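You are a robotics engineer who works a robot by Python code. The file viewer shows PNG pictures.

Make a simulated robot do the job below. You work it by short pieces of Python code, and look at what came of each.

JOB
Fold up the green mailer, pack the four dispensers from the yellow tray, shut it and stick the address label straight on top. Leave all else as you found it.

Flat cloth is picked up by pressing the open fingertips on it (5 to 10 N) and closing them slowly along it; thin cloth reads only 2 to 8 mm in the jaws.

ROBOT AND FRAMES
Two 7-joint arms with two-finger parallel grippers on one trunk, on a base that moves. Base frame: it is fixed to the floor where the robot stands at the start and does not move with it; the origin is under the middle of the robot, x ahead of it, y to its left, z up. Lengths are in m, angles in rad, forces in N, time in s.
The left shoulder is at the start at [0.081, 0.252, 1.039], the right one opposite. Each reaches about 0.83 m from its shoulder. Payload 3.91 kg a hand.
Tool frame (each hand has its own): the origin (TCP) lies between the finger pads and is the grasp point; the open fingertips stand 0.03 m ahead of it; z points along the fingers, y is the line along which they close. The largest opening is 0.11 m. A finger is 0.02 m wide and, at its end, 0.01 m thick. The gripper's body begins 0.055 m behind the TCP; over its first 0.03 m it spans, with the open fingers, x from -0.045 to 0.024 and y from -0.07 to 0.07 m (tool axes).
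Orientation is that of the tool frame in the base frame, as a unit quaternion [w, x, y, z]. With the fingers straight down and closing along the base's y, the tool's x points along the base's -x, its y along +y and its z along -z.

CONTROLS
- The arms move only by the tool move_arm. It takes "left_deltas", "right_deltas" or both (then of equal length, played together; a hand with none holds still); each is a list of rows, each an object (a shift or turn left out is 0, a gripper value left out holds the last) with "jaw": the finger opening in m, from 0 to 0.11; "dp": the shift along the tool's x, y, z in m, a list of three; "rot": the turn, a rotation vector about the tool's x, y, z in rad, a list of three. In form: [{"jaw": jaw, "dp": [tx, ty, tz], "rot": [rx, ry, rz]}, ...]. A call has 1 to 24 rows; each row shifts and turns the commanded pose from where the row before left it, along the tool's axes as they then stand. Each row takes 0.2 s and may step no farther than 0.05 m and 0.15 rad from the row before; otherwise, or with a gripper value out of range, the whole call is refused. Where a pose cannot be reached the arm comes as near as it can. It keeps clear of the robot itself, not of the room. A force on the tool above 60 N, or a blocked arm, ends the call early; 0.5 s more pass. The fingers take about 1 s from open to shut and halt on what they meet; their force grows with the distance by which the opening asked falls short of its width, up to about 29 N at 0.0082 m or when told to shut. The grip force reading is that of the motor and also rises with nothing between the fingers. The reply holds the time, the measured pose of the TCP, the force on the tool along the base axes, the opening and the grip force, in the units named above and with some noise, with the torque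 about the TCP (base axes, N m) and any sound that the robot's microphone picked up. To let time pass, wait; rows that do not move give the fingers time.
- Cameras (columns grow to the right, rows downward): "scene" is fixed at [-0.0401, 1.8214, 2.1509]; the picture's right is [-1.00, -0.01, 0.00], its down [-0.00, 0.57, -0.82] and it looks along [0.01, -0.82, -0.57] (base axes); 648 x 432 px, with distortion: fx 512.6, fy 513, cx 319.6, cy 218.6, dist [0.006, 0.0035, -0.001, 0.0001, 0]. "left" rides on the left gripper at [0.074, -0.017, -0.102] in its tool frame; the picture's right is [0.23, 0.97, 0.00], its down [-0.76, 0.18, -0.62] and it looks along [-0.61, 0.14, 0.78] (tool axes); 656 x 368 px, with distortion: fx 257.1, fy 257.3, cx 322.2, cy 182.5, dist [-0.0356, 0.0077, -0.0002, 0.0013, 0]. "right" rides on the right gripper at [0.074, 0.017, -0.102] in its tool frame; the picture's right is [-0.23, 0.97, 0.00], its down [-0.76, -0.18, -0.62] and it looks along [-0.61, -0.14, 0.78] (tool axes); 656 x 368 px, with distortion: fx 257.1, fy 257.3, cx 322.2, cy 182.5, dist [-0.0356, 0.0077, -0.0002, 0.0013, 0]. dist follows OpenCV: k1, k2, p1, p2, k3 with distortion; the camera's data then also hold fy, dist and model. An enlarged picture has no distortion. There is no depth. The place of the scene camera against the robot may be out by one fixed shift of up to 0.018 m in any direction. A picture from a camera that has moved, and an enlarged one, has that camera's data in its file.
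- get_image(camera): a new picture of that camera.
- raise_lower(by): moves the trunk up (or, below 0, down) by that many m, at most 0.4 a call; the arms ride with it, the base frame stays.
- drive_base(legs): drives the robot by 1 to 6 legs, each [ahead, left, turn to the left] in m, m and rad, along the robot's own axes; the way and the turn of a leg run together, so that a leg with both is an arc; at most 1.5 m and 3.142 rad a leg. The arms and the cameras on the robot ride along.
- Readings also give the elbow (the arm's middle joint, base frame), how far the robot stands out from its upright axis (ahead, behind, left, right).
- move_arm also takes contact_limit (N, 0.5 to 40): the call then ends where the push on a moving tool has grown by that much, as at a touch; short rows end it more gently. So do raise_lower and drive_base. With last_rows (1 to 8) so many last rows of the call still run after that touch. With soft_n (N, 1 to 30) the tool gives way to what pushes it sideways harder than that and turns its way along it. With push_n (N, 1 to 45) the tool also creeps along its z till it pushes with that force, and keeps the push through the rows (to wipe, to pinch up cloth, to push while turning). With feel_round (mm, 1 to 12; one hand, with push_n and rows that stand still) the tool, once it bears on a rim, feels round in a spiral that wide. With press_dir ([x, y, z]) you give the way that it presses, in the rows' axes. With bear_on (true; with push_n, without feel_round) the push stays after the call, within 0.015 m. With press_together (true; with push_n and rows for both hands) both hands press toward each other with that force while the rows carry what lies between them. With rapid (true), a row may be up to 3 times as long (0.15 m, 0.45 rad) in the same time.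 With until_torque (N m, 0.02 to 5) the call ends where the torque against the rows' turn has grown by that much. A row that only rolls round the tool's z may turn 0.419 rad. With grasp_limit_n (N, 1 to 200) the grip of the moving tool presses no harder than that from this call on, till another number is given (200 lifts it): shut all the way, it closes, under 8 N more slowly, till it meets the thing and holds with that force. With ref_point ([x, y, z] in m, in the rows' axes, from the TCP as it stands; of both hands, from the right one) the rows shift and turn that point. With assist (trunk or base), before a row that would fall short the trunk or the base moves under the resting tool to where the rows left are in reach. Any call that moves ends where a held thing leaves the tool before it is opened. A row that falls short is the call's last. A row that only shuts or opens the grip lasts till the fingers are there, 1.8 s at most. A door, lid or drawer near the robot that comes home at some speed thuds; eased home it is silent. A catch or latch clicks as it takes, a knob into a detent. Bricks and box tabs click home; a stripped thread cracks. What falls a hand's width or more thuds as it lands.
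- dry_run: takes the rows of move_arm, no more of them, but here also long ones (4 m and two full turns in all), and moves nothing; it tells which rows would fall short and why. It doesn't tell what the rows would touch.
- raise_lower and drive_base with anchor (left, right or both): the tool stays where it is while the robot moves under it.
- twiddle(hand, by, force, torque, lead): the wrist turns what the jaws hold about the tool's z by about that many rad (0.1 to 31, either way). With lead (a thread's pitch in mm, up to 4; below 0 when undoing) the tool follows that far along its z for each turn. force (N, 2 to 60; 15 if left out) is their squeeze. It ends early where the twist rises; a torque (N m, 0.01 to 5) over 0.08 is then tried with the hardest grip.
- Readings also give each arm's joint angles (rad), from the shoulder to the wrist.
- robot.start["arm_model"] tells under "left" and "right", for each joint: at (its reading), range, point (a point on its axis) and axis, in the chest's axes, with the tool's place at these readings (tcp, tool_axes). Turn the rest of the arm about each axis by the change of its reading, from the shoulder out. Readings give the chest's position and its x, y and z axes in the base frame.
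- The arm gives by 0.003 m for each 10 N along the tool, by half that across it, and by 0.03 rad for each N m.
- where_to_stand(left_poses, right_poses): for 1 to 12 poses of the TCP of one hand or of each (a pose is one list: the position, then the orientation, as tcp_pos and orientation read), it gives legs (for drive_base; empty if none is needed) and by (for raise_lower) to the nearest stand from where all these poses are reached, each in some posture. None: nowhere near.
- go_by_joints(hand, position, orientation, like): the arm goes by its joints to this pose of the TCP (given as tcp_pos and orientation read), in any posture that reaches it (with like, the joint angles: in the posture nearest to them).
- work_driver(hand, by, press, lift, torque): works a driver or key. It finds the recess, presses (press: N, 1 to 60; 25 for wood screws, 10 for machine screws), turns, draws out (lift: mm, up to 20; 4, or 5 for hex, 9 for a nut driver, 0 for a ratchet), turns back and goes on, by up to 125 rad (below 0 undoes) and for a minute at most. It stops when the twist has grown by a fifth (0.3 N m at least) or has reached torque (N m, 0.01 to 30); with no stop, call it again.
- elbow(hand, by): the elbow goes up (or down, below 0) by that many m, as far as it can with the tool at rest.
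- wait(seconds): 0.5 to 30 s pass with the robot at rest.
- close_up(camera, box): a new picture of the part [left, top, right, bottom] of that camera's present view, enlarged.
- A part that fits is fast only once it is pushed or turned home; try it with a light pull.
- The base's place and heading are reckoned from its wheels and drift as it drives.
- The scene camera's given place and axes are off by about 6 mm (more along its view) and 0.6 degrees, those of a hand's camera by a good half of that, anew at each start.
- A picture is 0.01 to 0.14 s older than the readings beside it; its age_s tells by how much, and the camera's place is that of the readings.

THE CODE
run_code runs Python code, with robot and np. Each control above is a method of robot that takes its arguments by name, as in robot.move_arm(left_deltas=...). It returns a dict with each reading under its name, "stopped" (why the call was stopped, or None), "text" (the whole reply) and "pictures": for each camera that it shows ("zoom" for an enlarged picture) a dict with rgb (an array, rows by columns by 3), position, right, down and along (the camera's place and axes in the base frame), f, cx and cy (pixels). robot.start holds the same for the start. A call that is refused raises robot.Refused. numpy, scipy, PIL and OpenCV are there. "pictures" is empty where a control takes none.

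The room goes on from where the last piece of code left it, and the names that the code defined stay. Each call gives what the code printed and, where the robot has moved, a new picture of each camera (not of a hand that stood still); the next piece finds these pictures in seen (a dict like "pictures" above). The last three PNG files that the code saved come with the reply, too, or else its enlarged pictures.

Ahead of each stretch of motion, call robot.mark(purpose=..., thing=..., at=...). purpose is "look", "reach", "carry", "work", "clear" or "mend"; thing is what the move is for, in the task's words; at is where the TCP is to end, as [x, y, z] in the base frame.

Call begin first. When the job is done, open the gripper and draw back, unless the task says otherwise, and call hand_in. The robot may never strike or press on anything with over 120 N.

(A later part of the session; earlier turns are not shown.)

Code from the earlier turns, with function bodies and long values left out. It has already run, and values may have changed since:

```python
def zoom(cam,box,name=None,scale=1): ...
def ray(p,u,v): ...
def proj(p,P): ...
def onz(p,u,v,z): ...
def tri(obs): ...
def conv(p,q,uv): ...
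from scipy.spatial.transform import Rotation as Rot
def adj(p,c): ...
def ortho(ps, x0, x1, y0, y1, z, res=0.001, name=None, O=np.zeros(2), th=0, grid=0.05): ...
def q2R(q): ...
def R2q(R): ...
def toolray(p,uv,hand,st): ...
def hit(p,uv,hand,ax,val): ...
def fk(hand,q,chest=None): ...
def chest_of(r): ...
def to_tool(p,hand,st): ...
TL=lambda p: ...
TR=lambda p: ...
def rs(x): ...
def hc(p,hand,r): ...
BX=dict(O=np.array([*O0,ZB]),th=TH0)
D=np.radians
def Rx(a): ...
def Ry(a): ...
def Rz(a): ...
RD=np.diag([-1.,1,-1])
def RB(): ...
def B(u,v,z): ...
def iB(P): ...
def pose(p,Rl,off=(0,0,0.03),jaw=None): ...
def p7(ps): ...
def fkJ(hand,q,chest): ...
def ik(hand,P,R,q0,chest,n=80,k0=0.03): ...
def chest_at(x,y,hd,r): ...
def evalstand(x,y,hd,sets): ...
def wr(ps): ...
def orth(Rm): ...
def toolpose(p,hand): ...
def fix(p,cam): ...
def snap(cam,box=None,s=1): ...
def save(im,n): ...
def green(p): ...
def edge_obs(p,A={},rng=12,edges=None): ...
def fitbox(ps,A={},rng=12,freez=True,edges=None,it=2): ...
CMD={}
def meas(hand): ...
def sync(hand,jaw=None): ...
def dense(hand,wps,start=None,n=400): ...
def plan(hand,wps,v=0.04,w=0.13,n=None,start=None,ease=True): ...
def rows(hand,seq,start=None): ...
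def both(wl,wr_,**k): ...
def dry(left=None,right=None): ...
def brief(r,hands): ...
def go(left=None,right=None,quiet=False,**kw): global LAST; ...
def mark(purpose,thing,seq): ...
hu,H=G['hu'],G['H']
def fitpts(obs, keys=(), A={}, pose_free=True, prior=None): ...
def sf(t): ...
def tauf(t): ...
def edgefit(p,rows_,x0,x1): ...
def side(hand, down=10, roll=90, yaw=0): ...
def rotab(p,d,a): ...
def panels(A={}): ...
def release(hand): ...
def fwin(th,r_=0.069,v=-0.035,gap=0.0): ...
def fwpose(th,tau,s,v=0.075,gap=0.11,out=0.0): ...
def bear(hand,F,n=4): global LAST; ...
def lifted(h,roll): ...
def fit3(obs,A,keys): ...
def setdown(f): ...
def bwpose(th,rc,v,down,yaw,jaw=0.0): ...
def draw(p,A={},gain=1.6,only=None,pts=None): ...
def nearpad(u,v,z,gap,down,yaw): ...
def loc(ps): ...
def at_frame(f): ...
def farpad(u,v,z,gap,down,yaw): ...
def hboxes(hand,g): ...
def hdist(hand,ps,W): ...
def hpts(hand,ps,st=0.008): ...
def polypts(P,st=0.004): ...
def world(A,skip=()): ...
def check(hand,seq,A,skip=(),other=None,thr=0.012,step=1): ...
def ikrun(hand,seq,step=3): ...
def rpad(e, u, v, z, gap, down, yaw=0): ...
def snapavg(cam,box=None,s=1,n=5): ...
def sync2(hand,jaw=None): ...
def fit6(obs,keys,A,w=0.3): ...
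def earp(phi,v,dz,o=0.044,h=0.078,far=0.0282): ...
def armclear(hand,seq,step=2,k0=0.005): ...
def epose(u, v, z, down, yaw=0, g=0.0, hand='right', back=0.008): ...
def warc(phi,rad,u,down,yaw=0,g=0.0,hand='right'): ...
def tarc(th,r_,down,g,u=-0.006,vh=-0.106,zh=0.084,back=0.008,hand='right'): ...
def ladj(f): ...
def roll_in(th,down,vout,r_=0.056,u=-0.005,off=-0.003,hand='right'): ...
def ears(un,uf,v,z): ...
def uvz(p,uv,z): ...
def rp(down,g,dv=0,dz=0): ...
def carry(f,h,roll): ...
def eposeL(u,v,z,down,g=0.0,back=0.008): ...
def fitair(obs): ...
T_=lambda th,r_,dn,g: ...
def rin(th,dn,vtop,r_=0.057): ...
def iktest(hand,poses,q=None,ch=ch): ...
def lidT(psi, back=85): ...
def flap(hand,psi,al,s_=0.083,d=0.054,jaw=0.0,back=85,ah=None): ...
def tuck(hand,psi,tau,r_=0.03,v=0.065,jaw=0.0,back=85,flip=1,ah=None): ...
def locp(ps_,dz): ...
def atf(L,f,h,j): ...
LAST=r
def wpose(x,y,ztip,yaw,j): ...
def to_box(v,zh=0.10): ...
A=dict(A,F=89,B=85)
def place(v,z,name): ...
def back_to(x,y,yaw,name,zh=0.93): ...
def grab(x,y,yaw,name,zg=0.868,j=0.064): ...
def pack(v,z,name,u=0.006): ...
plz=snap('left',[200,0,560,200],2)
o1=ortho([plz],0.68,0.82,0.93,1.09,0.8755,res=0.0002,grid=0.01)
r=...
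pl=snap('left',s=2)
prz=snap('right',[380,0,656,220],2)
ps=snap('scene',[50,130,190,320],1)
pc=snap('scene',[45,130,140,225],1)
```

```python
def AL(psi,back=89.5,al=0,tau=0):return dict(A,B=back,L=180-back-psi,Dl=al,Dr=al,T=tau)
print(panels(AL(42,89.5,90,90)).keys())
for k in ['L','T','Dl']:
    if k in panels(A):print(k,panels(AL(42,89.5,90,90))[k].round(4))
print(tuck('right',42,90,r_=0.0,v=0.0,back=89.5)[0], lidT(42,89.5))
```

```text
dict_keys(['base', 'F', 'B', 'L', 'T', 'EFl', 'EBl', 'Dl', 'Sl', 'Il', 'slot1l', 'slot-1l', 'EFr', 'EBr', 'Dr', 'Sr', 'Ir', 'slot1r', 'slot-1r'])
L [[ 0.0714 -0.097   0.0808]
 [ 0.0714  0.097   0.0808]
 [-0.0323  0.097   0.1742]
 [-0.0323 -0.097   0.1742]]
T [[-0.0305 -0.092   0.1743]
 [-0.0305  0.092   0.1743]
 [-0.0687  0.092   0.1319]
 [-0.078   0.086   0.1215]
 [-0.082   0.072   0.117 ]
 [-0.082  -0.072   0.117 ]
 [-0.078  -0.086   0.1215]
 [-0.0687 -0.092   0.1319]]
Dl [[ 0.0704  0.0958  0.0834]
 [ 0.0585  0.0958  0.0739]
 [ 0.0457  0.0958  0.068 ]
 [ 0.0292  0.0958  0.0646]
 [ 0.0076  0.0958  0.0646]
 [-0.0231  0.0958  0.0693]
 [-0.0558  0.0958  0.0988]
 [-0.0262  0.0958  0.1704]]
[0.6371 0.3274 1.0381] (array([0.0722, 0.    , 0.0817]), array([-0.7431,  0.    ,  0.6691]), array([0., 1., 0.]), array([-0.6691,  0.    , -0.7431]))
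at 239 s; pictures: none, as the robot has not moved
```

```python
def strad(psi,tau,sc=0.089,rc=0.05,t=20,v=0.032,back=89.5,pen=0.0,g=None,hand='left'):
    sg=1 if hand=='left' else -1;o,es,ev,ed=lidT(psi,back)
    P1=o+es*sc-ed*(0.00125-pen);F_=es*np.cos(D(tau))+ed*np.sin(D(tau));Nin=-es*np.sin(D(tau))+ed*np.cos(D(tau))
    P2=o+es*0.1395+F_*rc-Nin*0.00125;a=P2-P1;gg=np.linalg.norm(a);a/=gg
    if g is not None:gg=g
    n=-ed*(a@es)+es*(a@ed);z=-sg*np.cos(D(t))*ev-np.sin(D(t))*n;x=-sg*np.sin(D(t))*ev+np.cos(D(t))*n
    return pose(P1+a*gg/2+sg*v*ev,np.array([x,np.cross(z,x),z]).T,(-0.009,0,0.029),gg)
ch=chest_of(LAST)
KL=[('pre',flap('left',95,0,s_=0.135,ah=33,jaw=0.034)),('in',flap('left',95,0,ah=33,jaw=0.034)),('33',flap('left',95,33)),('65',flap('left',94,65)),('95',flap('left',92,95,ah=93,back=88)),('70',flap('left',70,95,ah=93,back=89.5)),('42',flap('left',42,95,ah=93,back=89.5)),
    ('out',flap('left',42,90,s_=0.13,back=89.5,jaw=0.014)),('s0',strad(42,-15,g=0.07)),('s50',strad(42,50,g=0.07)),('s92',strad(42,92)),('s110',strad(35,110)),('s25',strad(25,110)),('flat',strad(0,-10,g=0.06))]
KR=[('pre',flap('right',95,0,s_=0.135,ah=33,jaw=0.034)),('in',flap('right',95,0,ah=33,jaw=0.034)),('33',flap('right',95,33)),('65',flap('right',94,65)),('95',flap('right',92,95,ah=93,back=88)),('70',flap('right',70,95,ah=93,back=89.5)),('42',flap('right',42,95,ah=93,back=89.5)),
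    ('out',flap('right',42,90,s_=0.13,back=89.5,jaw=0.014)),('t0',tuck('right',42,0,r_=0.042,back=89.5)),('t45',tuck('right',42,45,r_=0.042,back=89.5)),('t92',tuck('right',42,92,r_=0.042,back=89.5)),('wall',pose((-0.01,-0.104,0.0845),side('right',12,0),(0,0.008,0.03),0))]
iktest('left',KL,ch=ch);iktest('right',KR,ch=ch)
AA=[AL(95,85),AL(95,85),AL(95,85,33),AL(94,85,65),AL(92,88,95),AL(70,89.5,95),AL(42,89.5,95),AL(42,89.5,90),AL(42,89.5,90),AL(42,89.5,90,55),AL(42,89.5,90,92),AL(35,89.5,90,110),AL(25,89.5,90,110),AL(0,89.5,90,90)]
R_=[k[1] for k in KR]+[KR[-1][1]]*2
check('left',[k[1] for k in KL],lambda i:AA[i],other=R_)
AR=AA[:9]+[AL(42,89.5,90,45),AL(42,89.5,90,92),AL(42,89.5,90,92)]
check('right',[k[1] for k in KR],lambda i:AR[i],other=[k[1] for k in KL])
print(KR[-1][1][1].round(2))
```

```text
left pre [ 2.28 -0.13 -1.44  0.32  1.56 -1.91 -0.93] err 0.009 marg 0.10 elb [0.55 0.55 1.22] wr [0.83 0.44 1.3 ]
left in [ 2.2  -0.04 -1.49  0.52  1.6  -1.83 -0.83] err 0.000 marg 0.18 elb [0.57 0.58 1.19] wr [0.84 0.44 1.25]
left 33 [ 2.23  0.12 -1.56  0.88  1.73 -1.8  -0.63] err 0.000 marg 0.21 elb [0.57 0.63 1.2 ] wr [0.81 0.44 1.25]
left 65 [ 2.26  0.19 -1.6   1.09  1.8  -1.74  0.07] err 0.000 marg 0.26 elb [0.57 0.66 1.21] wr [0.77 0.43 1.25]
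left 95 [ 2.28  0.21 -1.61  1.23  1.81 -1.69  0.67] err 0.000 marg 0.32 elb [0.56 0.66 1.22] wr [0.74 0.41 1.25]
left 70 [ 2.22  0.49 -1.57  1.82  1.47 -1.41  1.  ] err 0.000 marg 0.60 elb [0.54 0.75 1.19] wr [0.64 0.46 1.21]
left 42 [ 1.97  0.69 -1.6   2.26  0.68 -1.26  1.36] err 0.000 marg 0.25 elb [0.52 0.81 1.12] wr [0.54 0.5  1.11]
left out [ 1.99  0.76 -1.51  2.39  0.76 -1.35  1.3 ] err 0.000 marg 0.12 elb [0.5  0.83 1.13] wr [0.51 0.52 1.14]
left s0 [ 1.72  0.31 -1.1   1.04  2.48 -1.66  2.61] err 0.000 marg 0.35 elb [0.56 0.7  1.05] wr [0.82 0.54 1.09]
left s50 [ 1.6   0.42 -0.95  1.35  2.26 -1.48  2.24] err 0.000 marg 0.53 elb [0.53 0.74 1.02] wr [0.77 0.56 1.1 ]
left s92 [ 1.48  0.47 -0.85  1.51  2.12 -1.38  1.98] err 0.000 marg 0.63 elb [0.51 0.75 0.99] wr [0.74 0.57 1.09]
left s110 [ 1.36  0.48 -0.76  1.6   2.02 -1.31  1.74] err 0.000 marg 0.70 elb [0.49 0.76 0.96] wr [0.72 0.58 1.07]
left s25 [ 1.26  0.49 -0.7   1.66  1.97 -1.26  1.57] err 0.000 marg 0.74 elb [0.47 0.76 0.94] wr [0.7  0.59 1.04]
left flat [ 1.37  0.46 -0.83  1.49  2.09 -1.42  2.03] err 0.000 marg 0.58 elb [0.5  0.75 0.96] wr [0.74 0.57 1.03]
right pre [ 2.31  0.63 -1.5   1.5  -1.27  1.84 -2.8 ] err 0.000 marg 0.17 elb [ 0.51 -0.05  1.22] wr [0.72 0.16 1.3 ]
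right in [ 2.25  0.67 -1.56  1.59 -1.31  1.73 -2.78] err 0.000 marg 0.22 elb [ 0.51 -0.06  1.2 ] wr [0.71 0.16 1.25]
right 33 [ 2.27  0.66 -1.56  1.68 -1.28  1.72 -2.68] err 0.000 marg 0.29 elb [ 0.51 -0.06  1.2 ] wr [0.69 0.18 1.25]
right 65 [ 2.32  0.61 -1.61  1.72 -1.25  1.66 -2.05] err 0.000 marg 0.35 elb [ 0.51 -0.05  1.22] wr [0.68 0.21 1.25]
right 95 [ 2.35  0.53 -1.65  1.71 -1.26  1.62 -1.51] err 0.000 marg 0.39 elb [ 0.52 -0.02  1.23] wr [0.67 0.25 1.25]
right 70 [ 2.39  0.49 -1.72  2.07 -1.6   1.58 -1.13] err 0.000 marg 0.43 elb [ 0.52 -0.01  1.24] wr [0.57 0.29 1.21]
right 42 [ 2.45  0.21 -2.02  2.3  -2.02  1.7  -0.59] err 0.000 marg 0.21 elb [0.54 0.08 1.26] wr [0.47 0.33 1.11]
right out [ 2.55  0.16 -1.94  2.37 -1.86  1.72 -0.57] err 0.000 marg 0.15 elb [0.53 0.09 1.29] wr [0.43 0.34 1.14]
right t0 [ 1.32  1.12 -1.06  2.43 -2.28  0.13 -0.43] err 0.000 marg 0.08 elb [ 0.37 -0.17  1.04] wr [0.5  0.11 1.07]
right t45 [ 1.14  1.09 -0.98  2.43 -2.27  0.13 -1.35] err 0.000 marg 0.08 elb [ 0.36 -0.16  1.01] wr [0.5  0.11 1.04]
right t92 [ 1.22  1.11 -1.15  2.35 -2.31  0.   -2.18] err 0.000 marg 0.17 elb [ 0.36 -0.16  1.02] wr [0.51 0.11 1.01]
right wall [ 2.02  1.18 -2.08  2.19 -2.25 -0.22 -1.26] err 0.000 marg 0.32 elb [ 0.38 -0.18  1.12] wr [0.54 0.05 0.99]
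0 tip [0.09  0.151 0.216] g 0.034 ztab 216 []
1 tip [0.086 0.151 0.164] g 0.034 ztab 164 ['T/body 4', 'Dl/tip-1 8']
2 tip [0.057 0.142 0.167] g 0.000 ztab 168 ['Dl/tip-1 -1']
3 tip [0.036 0.12  0.168] g 0.000 ztab 169 ['T/body 10', 'Dl/tip-1 -1']
4 tip [0.024 0.092 0.167] g 0.000 ztab 169 ['T/body 5', 'Dl/tip-1 -2']
5 tip [-0.007  0.092  0.141] g 0.000 ztab 140 ['T/body 5', 'Dl/tip-1 -2']
6 tip [-0.025  0.092  0.097] g 0.000 ztab 92 ['T/body 5', 'Dl/tip-1 -2', 'Sl/tip+1 8', 'Il/tip+1 7']
7 tip [-0.061  0.097  0.129] g 0.014 ztab 124 ['T/body 8']
8 tip [-0.01   0.028  0.174] g 0.070 ztab 125 ['L/tip-1 1', 'T/tip+1 11']
9 tip [-0.024  0.028  0.16 ] g 0.070 ztab 133 ['L/tip-1 2', 'T/tip+1 -3']
10 tip [-0.029  0.028  0.148] g 0.072 ztab 134 ['L/tip-1 2', 'T/tip+1 2', 'Dl/car 9']
11 tip [-0.031  0.028  0.131] g 0.060 ztab 102 ['L/tip-1 2', 'T/tip+1 2', 'Dl/car 7']
12 tip [-0.038  0.028  0.113] g 0.060 ztab 76 ['F/tip+1 7', 'L/tip-1 2', 'T/tip+1 2', 'Dl/car 7']
13 tip [-0.046  0.028  0.094] g 0.060 ztab 78 ['F/tip+1 7', 'L/tip-1 1', 'T/tip+1 12']
0 tip [ 0.09  -0.151  0.216] g 0.034 ztab 216 []
1 tip [ 0.086 -0.151  0.164] g 0.034 ztab 164 ['T/body 4', 'Dr/tip+1 8']
2 tip [ 0.057 -0.142  0.167] g 0.000 ztab 168 ['Dr/tip+1 -1']
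3 tip [ 0.036 -0.12   0.168] g 0.000 ztab 169 ['T/body 10', 'Dr/fin+1 -1']
4 tip [ 0.024 -0.092  0.167] g 0.000 ztab 169 ['T/body 5', 'Dr/tip+1 -2']
5 tip [-0.007 -0.092  0.141] g 0.000 ztab 140 ['T/body 5', 'Dr/tip+1 -2']
6 tip [-0.025 -0.092  0.097] g 0.000 ztab 92 ['T/body 5', 'Dr/tip+1 -2', 'Sr/tip-1 8', 'Ir/tip-1 7']
7 tip [-0.061 -0.097  0.129] g 0.014 ztab 124 ['T/body 8']
8 tip [-0.063 -0.065  0.203] g 0.000 ztab 133 ['T/tip-1 -1']
9 tip [-0.073 -0.065  0.173] g 0.000 ztab 117 ['T/tip-1 -1']
10 tip [-0.058 -0.065  0.143] g 0.000 ztab 60 ['T/tip-1 -1', 'Dr/fin-1 4']
11 tip [-0.01  -0.106  0.077] g 0.000 ztab 41 ['EFr/tip-1 4', 'EBr/tip-1 8', 'Dr/tip+1 8', 'Sr/tip+1 -1', 'Ir/tip+1 2']
[[-0.91  0.08  0.4 ]
 [ 0.41  0.19  0.89]
 [ 0.    0.98 -0.21]]
at 239 s; pictures: none, as the robot has not moved
```

```python
def tilt(ps,axis_box,deg,off=(0,0,0.03)):
    ax=RB()@np.array(axis_box,float);Q=Rot.from_rotvec(ax*D(deg)).as_matrix();tip=ps[0]+ps[1]@np.array(off);R=Q@ps[1]
    return (tip-R@np.array(off),R,ps[2])
preL=tilt(flap('left',95,0,s_=0.126,ah=33,jaw=0.034),(0,1,0),-7);preR=tilt(flap('right',95,0,s_=0.126,ah=33,jaw=0.034),(0,1,0),0)
print(preL[1][:,2]@RB(),preR[1][:,2]@RB())
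wallR=pose((-0.01,-0.104,0.0845),side('right',12,0),(0,-0.008,0.03),0)
c=CMD['left'];pb=iB(c[0])
s0=[(c[0],c[1],0.0605),(c[0]+[0,0,0.003],c[1],0.0605)]
wl=[pose((pb[0],pb[1],0.06),RD,jaw=0.0605),pose((0.0,0.06,0.125),Rz(-8)@RD,jaw=0.05),pose((0.02,0.115,0.195),Rz(-35)@RD,jaw=0.04),(preL[0]+RB()@[-0.03,0.002,0.009],preL[1],0.034),preL]
sl=s0+plan('left',wl,start=s0[-1],v=0.04)
wr_=[(preR[0]+RB()@[-0.03,-0.02,0.012],preR[1],0.034),preR]
sr=[CMD['right']]*5;sr=sr+plan('right',wr_,n=len(sl)-5)
print(len(sl));check('left',sl,AL(95,85),other=sr);check('right',sr,AL(95,85),other=sl,step=2)
dry(sl,sr)
kl=[sl[4],sl[8],preL]+[k[1] for k in KL[1:8]]+[KL[7][1]]+[k[1] for k in KL[8:9]]*2+[k[1] for k in KL[9:11]]+[KL[10][1]]+[k[1] for k in KL[11:]]
kr=[sr[4],sr[8],preR]+[k[1] for k in KR[1:8]]+[KR[8][1]]*3+[k[1] for k in KR[9:11]]+[wallR]*4
print(len(kl),len(kr));dry(kl,kr)
```

```text
[ 0.0349  0.     -0.9994] [-0.0872  0.     -0.9962]
14
0 tip [0.004 0.043 0.019] g 0.060 ztab 21 []
1 tip [0.004 0.043 0.022] g 0.060 ztab 24 []
2 tip [0.004 0.043 0.04 ] g 0.060 ztab 43 []
3 tip [0.004 0.045 0.077] g 0.059 ztab 80 []
4 tip [0.001 0.055 0.112] g 0.052 ztab 115 []
5 tip [0.    0.069 0.143] g 0.047 ztab 145 []
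6 tip [0.004 0.084 0.164] g 0.045 ztab 166 []
7 tip [0.01  0.098 0.18 ] g 0.043 ztab 182 []
8 tip [0.018 0.111 0.192] g 0.041 ztab 195 []
9 tip [0.025 0.123 0.201] g 0.039 ztab 203 []
10 tip [0.032 0.132 0.207] g 0.037 ztab 210 []
11 tip [0.043 0.143 0.213] g 0.035 ztab 215 []
12 tip [0.072 0.153 0.213] g 0.034 ztab 215 []
13 tip [0.09  0.151 0.207] g 0.034 ztab 209 ['Dl/tip-1 9']
0 tip [ 0.    -0.239  0.201] g 0.030 ztab 204 []
2 tip [ 0.    -0.239  0.201] g 0.030 ztab 204 []
4 tip [ 0.    -0.239  0.201] g 0.030 ztab 204 []
6 tip [ 0.    -0.232  0.208] g 0.031 ztab 210 []
8 tip [ 0.007 -0.219  0.214] g 0.032 ztab 216 []
10 tip [ 0.032 -0.194  0.219] g 0.034 ztab 219 []
12 tip [ 0.078 -0.158  0.212] g 0.034 ztab 213 []
13 tip [ 0.09  -0.151  0.207] g 0.034 ztab 207 ['T/body 9', 'Dr/tip+1 10']
DRY every row is in reach
19 19
DRY right hand would fall short: row 11 (row 11: joint 4 at its end (1 is at the shoulder); short by 0.037 m and 1.361 rad; another posture of the arm reaches the last pose; with assist the robot looks for a place from which the rows are in reach)
at 239 s; pictures: scene
```

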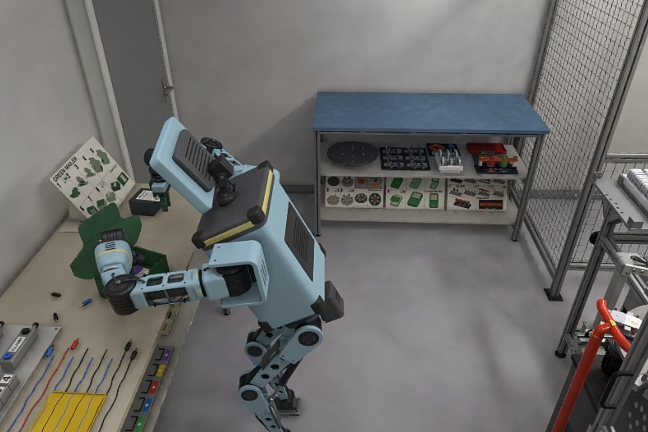

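```python
def frame(z,x):
    z=np.array(z,float);z/=np.linalg.norm(z);x=np.array(x,float);x-=z*(x@z);x/=np.linalg.norm(x);return np.array([x,np.cross(z,x),z]).T
outR=flap('right',42,90,s_=0.124,back=89.5,jaw=0.014)
t0=lambda v,j:tuck('right',42,0,r_=0.042,v=v,back=89.5,jaw=j)
mids=[pose((-0.05,-0.122,0.145),frame((0.62,0.08,-0.78),(-0.78,0,-0.62)),jaw=0.016),pose((-0.035,-0.135,0.175),frame((0.3,0.42,-0.85),(-0.9,0,-0.1)),jaw=0.018),pose((-0.05,-0.13,0.197),frame((0.05,0.8,-0.6),(-0.85,0.2,0.4)),jaw=0.02),t0(0.11,0.02),t0(0.065,0.02)]
st=KR[6][1]
sR=plan('right',[outR]+mids,start=st,v=0.035);print(len(sR))
q=iktest('right',KR[:7],ch=ch)
for i,p_ in enumerate(sR):
    q,e,pp,m=ik('right',p_[0],p_[1],q,ch,n=25,k0=0.005);print(i,q.round(2),'err %.3f'%e,'marg %.2f'%m.min(),'elb',pp[3].round(2),'wr',pp[5].round(2))
check('right',sR,AL(42,89.5,90),other=KL[6][1],step=2)
kr=[sr[8],preR]+[k[1] for k in KR[1:7]]+[outR]+mids+[k[1] for k in KR[9:11]]+[wallR]
kl=[sl[8],preL]+[k[1] for k in KL[1:7]]+[KL[6][1]]*5+[KL[7][1],KL[8][1],KL[10][1],KL[10][1]]
print(len(kl),len(kr));dry(kl,kr)
```

```text
21
right pre [ 2.31  0.63 -1.5   1.5  -1.27  1.84 -2.8 ] err 0.000 marg 0.17 elb [ 0.51 -0.05  1.22] wr [0.72 0.16 1.3 ]
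right in [ 2.25  0.67 -1.56  1.59 -1.31  1.73 -2.78] err 0.000 marg 0.22 elb [ 0.51 -0.06  1.2 ] wr [0.71 0.16 1.25]
right 33 [ 2.27  0.66 -1.56  1.68 -1.28  1.72 -2.68] err 0.000 marg 0.29 elb [ 0.51 -0.06  1.2 ] wr [0.69 0.18 1.25]
right 65 [ 2.32  0.61 -1.61  1.72 -1.25  1.66 -2.05] err 0.000 marg 0.35 elb [ 0.51 -0.05  1.22] wr [0.68 0.21 1.25]
right 95 [ 2.35  0.53 -1.65  1.71 -1.26  1.62 -1.51] err 0.000 marg 0.39 elb [ 0.52 -0.02  1.23] wr [0.67 0.25 1.25]
right 70 [ 2.39  0.49 -1.72  2.07 -1.6   1.58 -1.13] err 0.000 marg 0.43 elb [ 0.52 -0.01  1.24] wr [0.57 0.29 1.21]
right 42 [ 2.45  0.21 -2.02  2.3  -2.02  1.7  -0.59] err 0.000 marg 0.21 elb [0.54 0.08 1.26] wr [0.47 0.33 1.11]
0 [ 2.48  0.18 -1.99  2.32 -1.96  1.73 -0.58] err 0.000 marg 0.19 elb [0.54 0.09 1.27] wr [0.45 0.34 1.12]
1 [ 2.53  0.22 -1.91  2.38 -1.88  1.72 -0.63] err 0.000 marg 0.13 elb [0.53 0.08 1.29] wr [0.44 0.33 1.15]
2 [ 2.55  0.39 -1.86  2.43 -1.84  1.64 -0.75] err 0.000 marg 0.08 elb [0.52 0.02 1.29] wr [0.45 0.3  1.17]
3 [ 2.53  0.55 -1.79  2.46 -1.81  1.55 -0.86] err 0.000 marg 0.06 elb [ 0.5  -0.03  1.27] wr [0.46 0.27 1.2 ]
4 [ 2.5   0.69 -1.73  2.46 -1.79  1.47 -0.97] err 0.000 marg 0.05 elb [ 0.48 -0.07  1.26] wr [0.47 0.23 1.21]
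5 [ 2.46  0.81 -1.67  2.45 -1.75  1.39 -1.06] err 0.000 marg 0.06 elb [ 0.46 -0.1   1.24] wr [0.48 0.21 1.22]
6 [ 2.41  0.91 -1.61  2.44 -1.71  1.3  -1.12] err 0.000 marg 0.07 elb [ 0.45 -0.12  1.22] wr [0.49 0.18 1.23]
7 [ 2.35  0.98 -1.56  2.43 -1.66  1.22 -1.15] err 0.000 marg 0.08 elb [ 0.43 -0.14  1.2 ] wr [0.5  0.16 1.23]
8 [ 2.31  1.03 -1.52  2.42 -1.61  1.16 -1.14] err 0.000 marg 0.09 elb [ 0.42 -0.15  1.19] wr [0.5  0.15 1.23]
9 [ 2.26  1.08 -1.48  2.42 -1.58  1.1  -1.1 ] err 0.000 marg 0.09 elb [ 0.41 -0.16  1.18] wr [0.5  0.13 1.22]
10 [ 2.22  1.12 -1.45  2.43 -1.55  1.04 -1.05] err 0.000 marg 0.09 elb [ 0.4  -0.17  1.17] wr [0.5  0.12 1.22]
11 [ 2.18  1.16 -1.42  2.44 -1.54  0.96 -1.  ] err 0.000 marg 0.08 elb [ 0.39 -0.17  1.16] wr [0.5  0.11 1.21]
12 [ 2.12  1.22 -1.4   2.45 -1.53  0.86 -0.96] err 0.000 marg 0.06 elb [ 0.37 -0.18  1.15] wr [0.5 0.1 1.2]
13 [ 2.06  1.27 -1.39  2.47 -1.53  0.73 -0.97] err 0.000 marg 0.05 elb [ 0.36 -0.19  1.15] wr [0.5  0.08 1.19]
14 [ 1.98  1.32 -1.39  2.48 -1.52  0.58 -1.  ] err 0.000 marg 0.04 elb [ 0.34 -0.19  1.14] wr [0.49 0.07 1.17]
15 [ 1.9   1.36 -1.4   2.49 -1.49  0.42 -1.06] err 0.000 marg 0.03 elb [ 0.33 -0.2   1.13] wr [0.49 0.06 1.14]
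16 [ 1.82  1.38 -1.41  2.49 -1.41  0.26 -1.17] err 0.000 marg 0.03 elb [ 0.32 -0.2   1.12] wr [0.49 0.06 1.12]
17 [ 1.65  1.38 -1.33  2.48 -1.14  0.13 -1.48] err 0.000 marg 0.03 elb [ 0.32 -0.2   1.11] wr [0.49 0.06 1.1 ]
18 [ 1.18  1.32 -0.92  2.47 -0.86  0.09 -1.82] err 0.000 marg 0.04 elb [ 0.32 -0.19  1.07] wr [0.49 0.06 1.07]
19 [ 1.64  1.24 -1.42  2.45 -0.99 -0.07 -1.68] err 0.000 marg 0.06 elb [ 0.36 -0.18  1.09] wr [0.5  0.09 1.07]
20 [ 1.8   1.17 -1.6   2.43 -0.92 -0.14 -1.73] err 0.000 marg 0.08 elb [ 0.38 -0.17  1.1 ] wr [0.5  0.11 1.07]
0 tip [-0.039 -0.093  0.107] g 0.006 ztab 102 ['T/body 8', 'Dr/tip-1 0']
2 tip [-0.051 -0.119  0.143] g 0.016 ztab 138 ['T/body -0', 'Dr/tip+1 11']
4 tip [-0.041 -0.133  0.161] g 0.017 ztab 155 []
6 tip [-0.035 -0.135  0.174] g 0.018 ztab 166 []
8 tip [-0.039 -0.133  0.182] g 0.019 ztab 174 []
10 tip [-0.044 -0.133  0.189] g 0.019 ztab 179 []
12 tip [-0.049 -0.131  0.195] g 0.020 ztab 182 []
14 tip [-0.052 -0.127  0.199] g 0.020 ztab 179 []
16 tip [-0.056 -0.123  0.202] g 0.020 ztab 155 []
18 tip [-0.061 -0.114  0.203] g 0.020 ztab 135 []
20 tip [-0.063 -0.065  0.203] g 0.020 ztab 133 ['T/tip-1 9']
17 17
DRY every row is in reach
at 239 s; pictures: scene
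```

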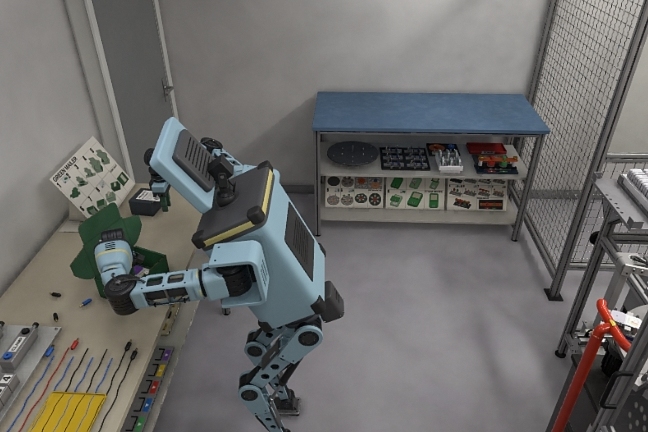

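```python
mark('reach','dust flaps of the green mailer',[flap('left',95,0,ah=33)])
r=go(sl,sr)
sync2('left',0.034);sync2('right',0.034)
pl=snap('left',s=2);pr=snap('right',s=2);ps=snap('scene',[50,170,190,320],2)
save(draw(pl,AL(95,85),1.8),'a.png');save(draw(pr,AL(95,85),1.8),'b.png');save(draw(ps,AL(95,85),1.5,only=['L','T','Dl','Dr','Sl']),'c.png')
```

```text
left tcp(box) [0.0882 0.1509 0.2349] F(box) [-0.1 -0.3  0.1] T [-0.02, -0.01, 0.03] gap 0.0338 grip 0.0 q [2.232, 0.063, -1.431, 0.731, 1.583, -1.794, -0.723] elb [0.5681, 0.6132, 1.214]
right tcp(box) [ 0.0926 -0.1512  0.2352] F(box) [0.5 0.2 0.7] T [-0.02, -0.01, -0.02] gap 0.0347 grip 0.1 q [2.22, 0.632, -1.408, 1.522, -1.34, 1.871, -2.779] elb [0.5126, -0.054, 1.2]
t 243.6 stopped: None ["left joints allow a turn about the tool's z of: [2.269, -3.665]", "right joints allow a turn about the tool's z of: [6.109, -0.175]", 'stops so far: 1'] chest [0.2201, 0.3742, 1.1504]
left meas-cmd (box mm) [ 0.4  0.6 -1.2] rot deg [ 0.32  0.41 -0.26]
right meas-cmd (box mm) [ 0.  -1.5 -1.3] rot deg [-0.13 -0.07 -0.01]
at 244 s; pictures: scene, right, left, a.png, b.png, c.png
```

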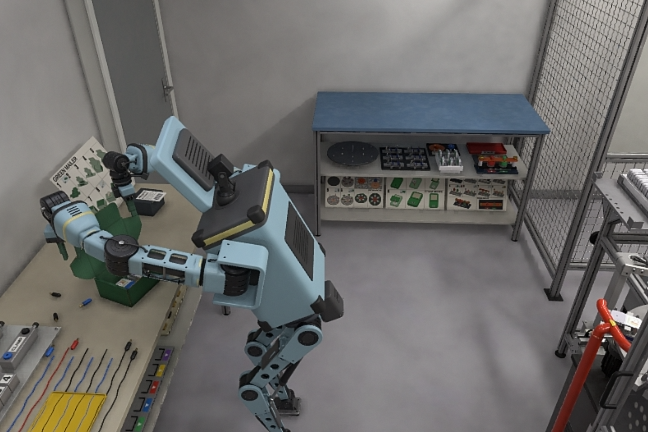

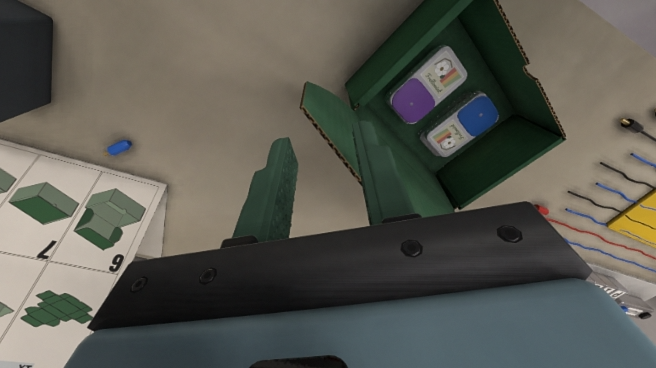

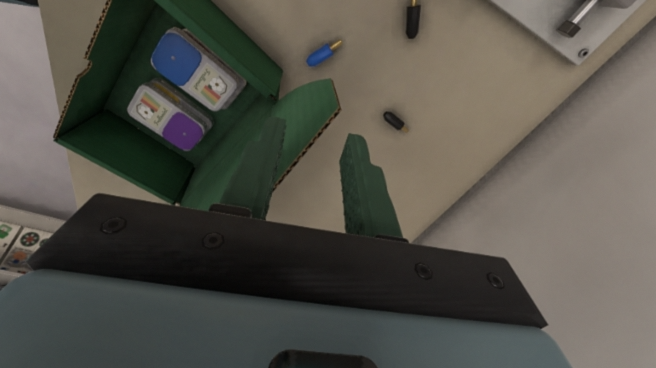

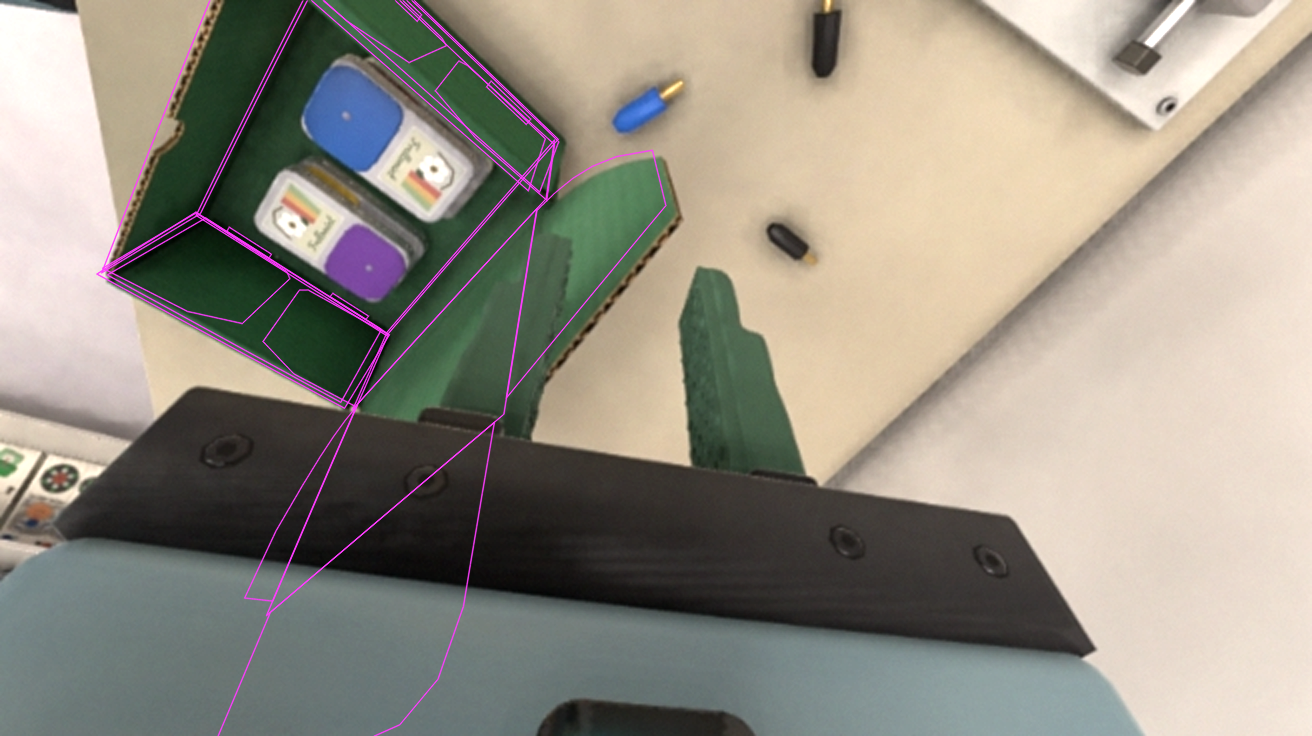

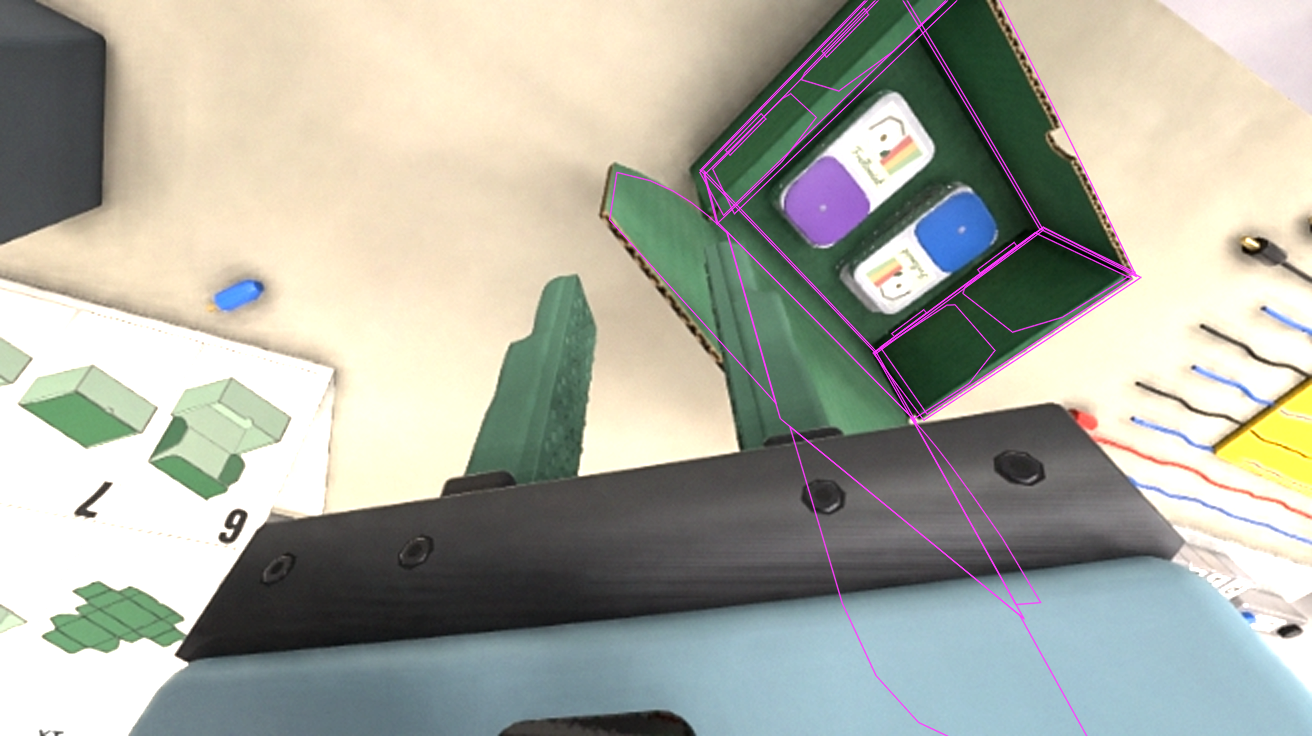

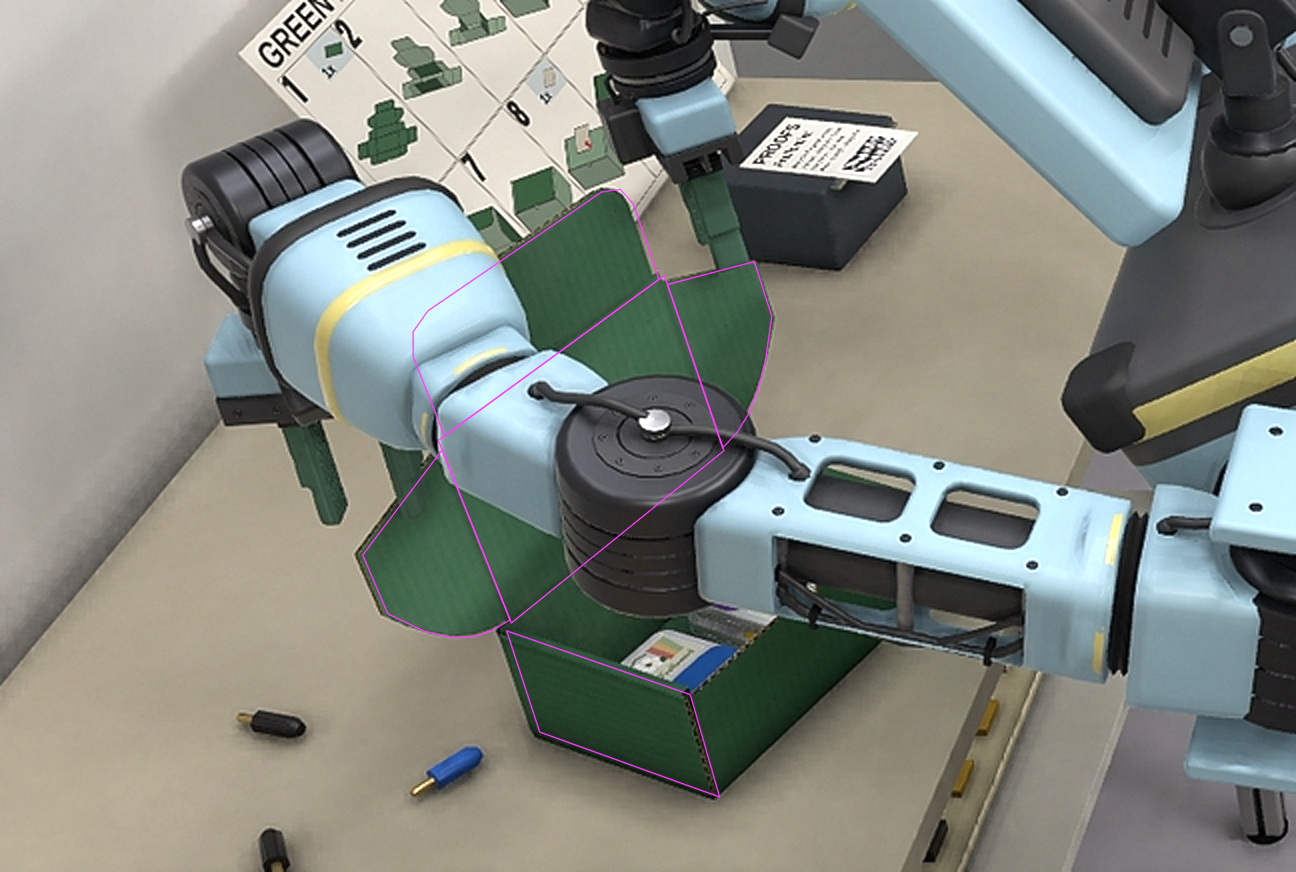

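```python
plz=snap('left',[30,0,390,220],2);prz=snap('right',[260,0,620,220],2)
print(plz['rgb'].shape)
save(draw(plz,None,2.2),'a.png');save(draw(prz,None,1.8),'b.png')
Pn=panels(AL(95,85))
for p_,nm in((plz,'l'),(prz,'r')):
    for k,i in[('Dl',5),('Dl',6),('Dr',5),('Dr',6),('F',2),('F',3),('B',2),('B',3),('Sl',2),('Sl',3),('Sr',2),('Sr',3)]:print(nm,k,i,Pn[k][i].round(4),proj(p_,B(*Pn[k][i]))[0].round(0))
```

```text
(746, 1312, 3)
l Dl 5 [0.0829 0.17   0.1438] [1053.  267.]
l Dl 6 [0.0868 0.17   0.1876] [1075.  358.]
l Dr 5 [ 0.0829 -0.17    0.1438] [427. 893.]
l Dr 6 [ 0.0868 -0.17    0.1876] [ 371. 1007.]
l F 2 [-0.0717  0.1042  0.0818] [ 356. -120.]
l F 3 [-0.0717 -0.1042  0.0818] [125. 463.]
l B 2 [0.0775 0.1042 0.0815] [879. 346.]
l B 3 [ 0.0775 -0.1042  0.0815] [560. 691.]
l Sl 2 [0.0728 0.1052 0.0832] [869. 335.]
l Sl 3 [-0.0728  0.1052  0.0832] [ 348. -130.]
l Sr 2 [ 0.0728 -0.1052  0.0832] [546. 689.]
l Sr 3 [-0.0728 -0.1052  0.0832] [116. 465.]
r Dl 5 [0.0829 0.17   0.1438] [849. 905.]
r Dl 6 [0.0868 0.17   0.1876] [ 916. 1015.]
r Dr 5 [ 0.0829 -0.17    0.1438] [209. 301.]
r Dr 6 [ 0.0868 -0.17    0.1876] [197. 380.]
r F 2 [-0.0717  0.1042  0.0818] [1079.  469.]
r F 3 [-0.0717 -0.1042  0.0818] [822. -52.]
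r B 2 [0.0775 0.1042 0.0815] [702. 711.]
r B 3 [ 0.0775 -0.1042  0.0815] [374. 384.]
r Sl 2 [0.0728 0.1052 0.0832] [715. 709.]
r Sl 3 [-0.0728  0.1052  0.0832] [1086.  471.]
r Sr 2 [ 0.0728 -0.1052  0.0832] [384. 372.]
r Sr 3 [-0.0728 -0.1052  0.0832] [828. -60.]
at 244 s; pictures: a.png, b.png
```

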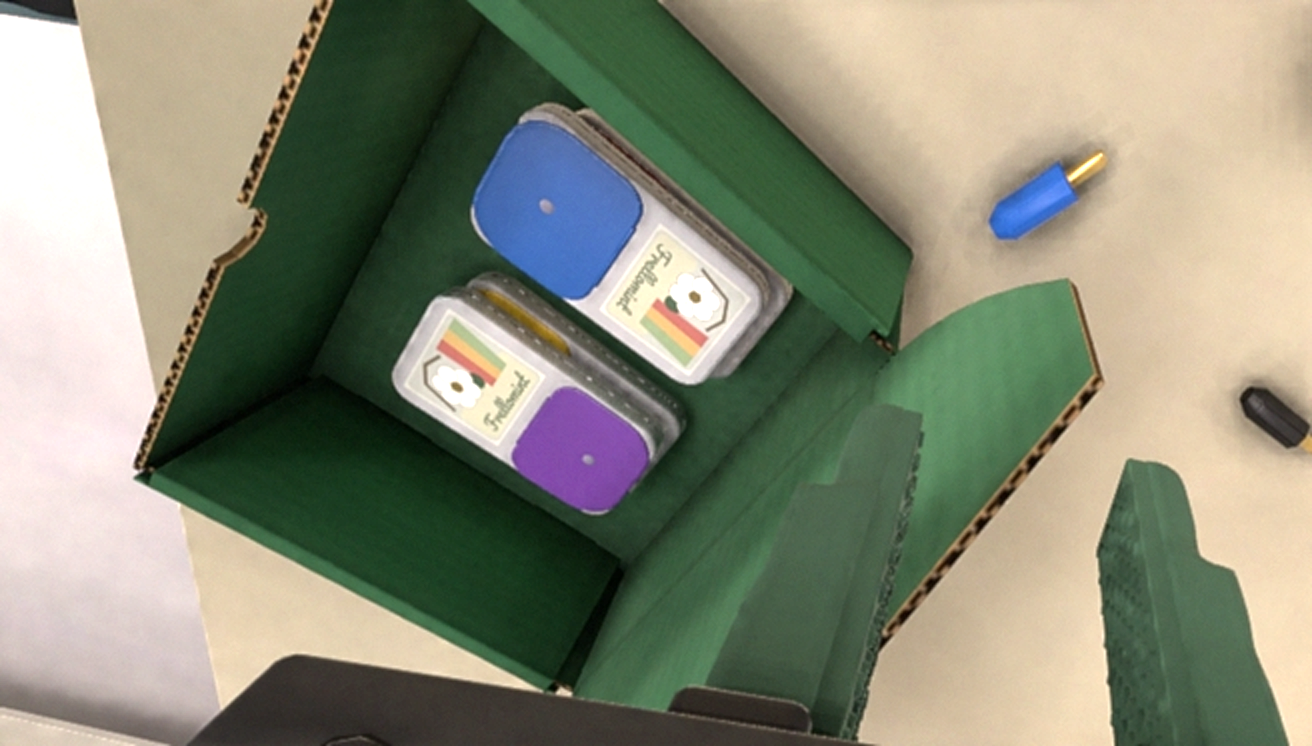

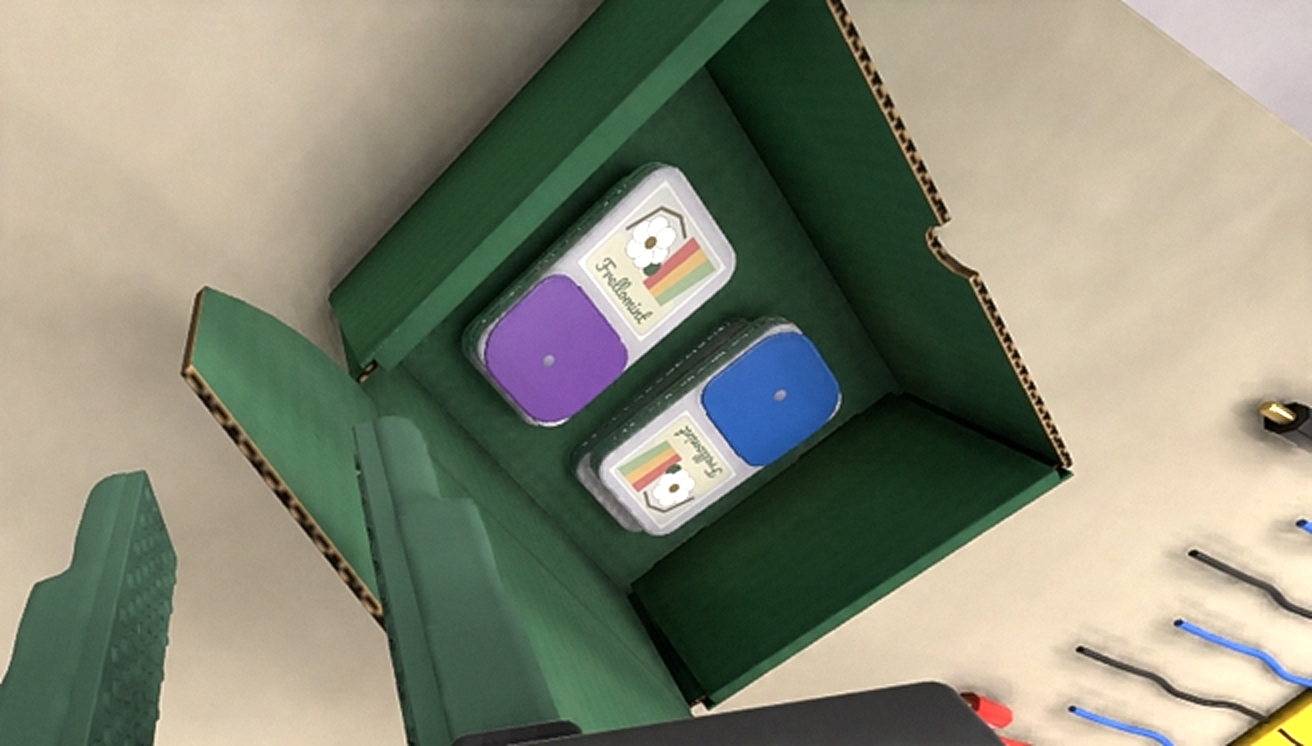

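```python
obs=[(plz,'Dl',5,(1071,280)),(plz,'Dl',6,(1099,377)),(plz,'F',3,(141,467)),(plz,'B',2,(891,350)),(plz,'B',3,(568,693)),
(prz,'Dr',5,(204,289)),(prz,'Dr',6,(187,372)),(prz,'F',2,(1067,465)),(prz,'B',3,(362,378)),(prz,'B',2,(696,710))]
BX0=dict(BX)
A1=fitpts(obs,('B','L','F'),AL(95,85))
print(BX,RB().T@(BX['O']-BX0['O']))
for h in('left','right'):print(h,iB(CMD[h][0]+0.03*CMD[h][1][:,2]))
pl=snap('left',s=2);pr=snap('right',s=2)
save(draw(plz,A1,2.2),'a.png');save(draw(prz,A1,1.8),'b.png')
pc=snap('right',[0,170,180,368],1);save(np.rot90(draw(pc,None,1.0),2).copy(),'c.png')
```

```text
pose [0.6636 0.3476] -24.25 {'F': 101.5, 'B': 72.5, 'EFl': 90, 'EBl': 90, 'EFr': 90, 'EBr': 90, 'Sr': 90, 'Ir': 180, 'Sl': 90, 'Il': 180, 'L': 11.8, 'Dl': 0, 'Dr': 0, 'T': 0} res mm [-2.6 -0.4 -2.7 -1.2 -2.1 -1.1 -1.8  0.3 -0.9 -2.  -1.6  3.  -1.   1.6 -1.4  3.5  1.1  1.3 -2.6 -0.6]
{'O': array([0.6636, 0.3476, 0.863 ]), 'th': np.float64(-0.42320329010684465)} [-0.0154 -0.0009  0.    ]
left [0.1043 0.1527 0.2053]
right [ 0.106  -0.1507  0.2055]
at 244 s; pictures: a.png, b.png, c.png
```

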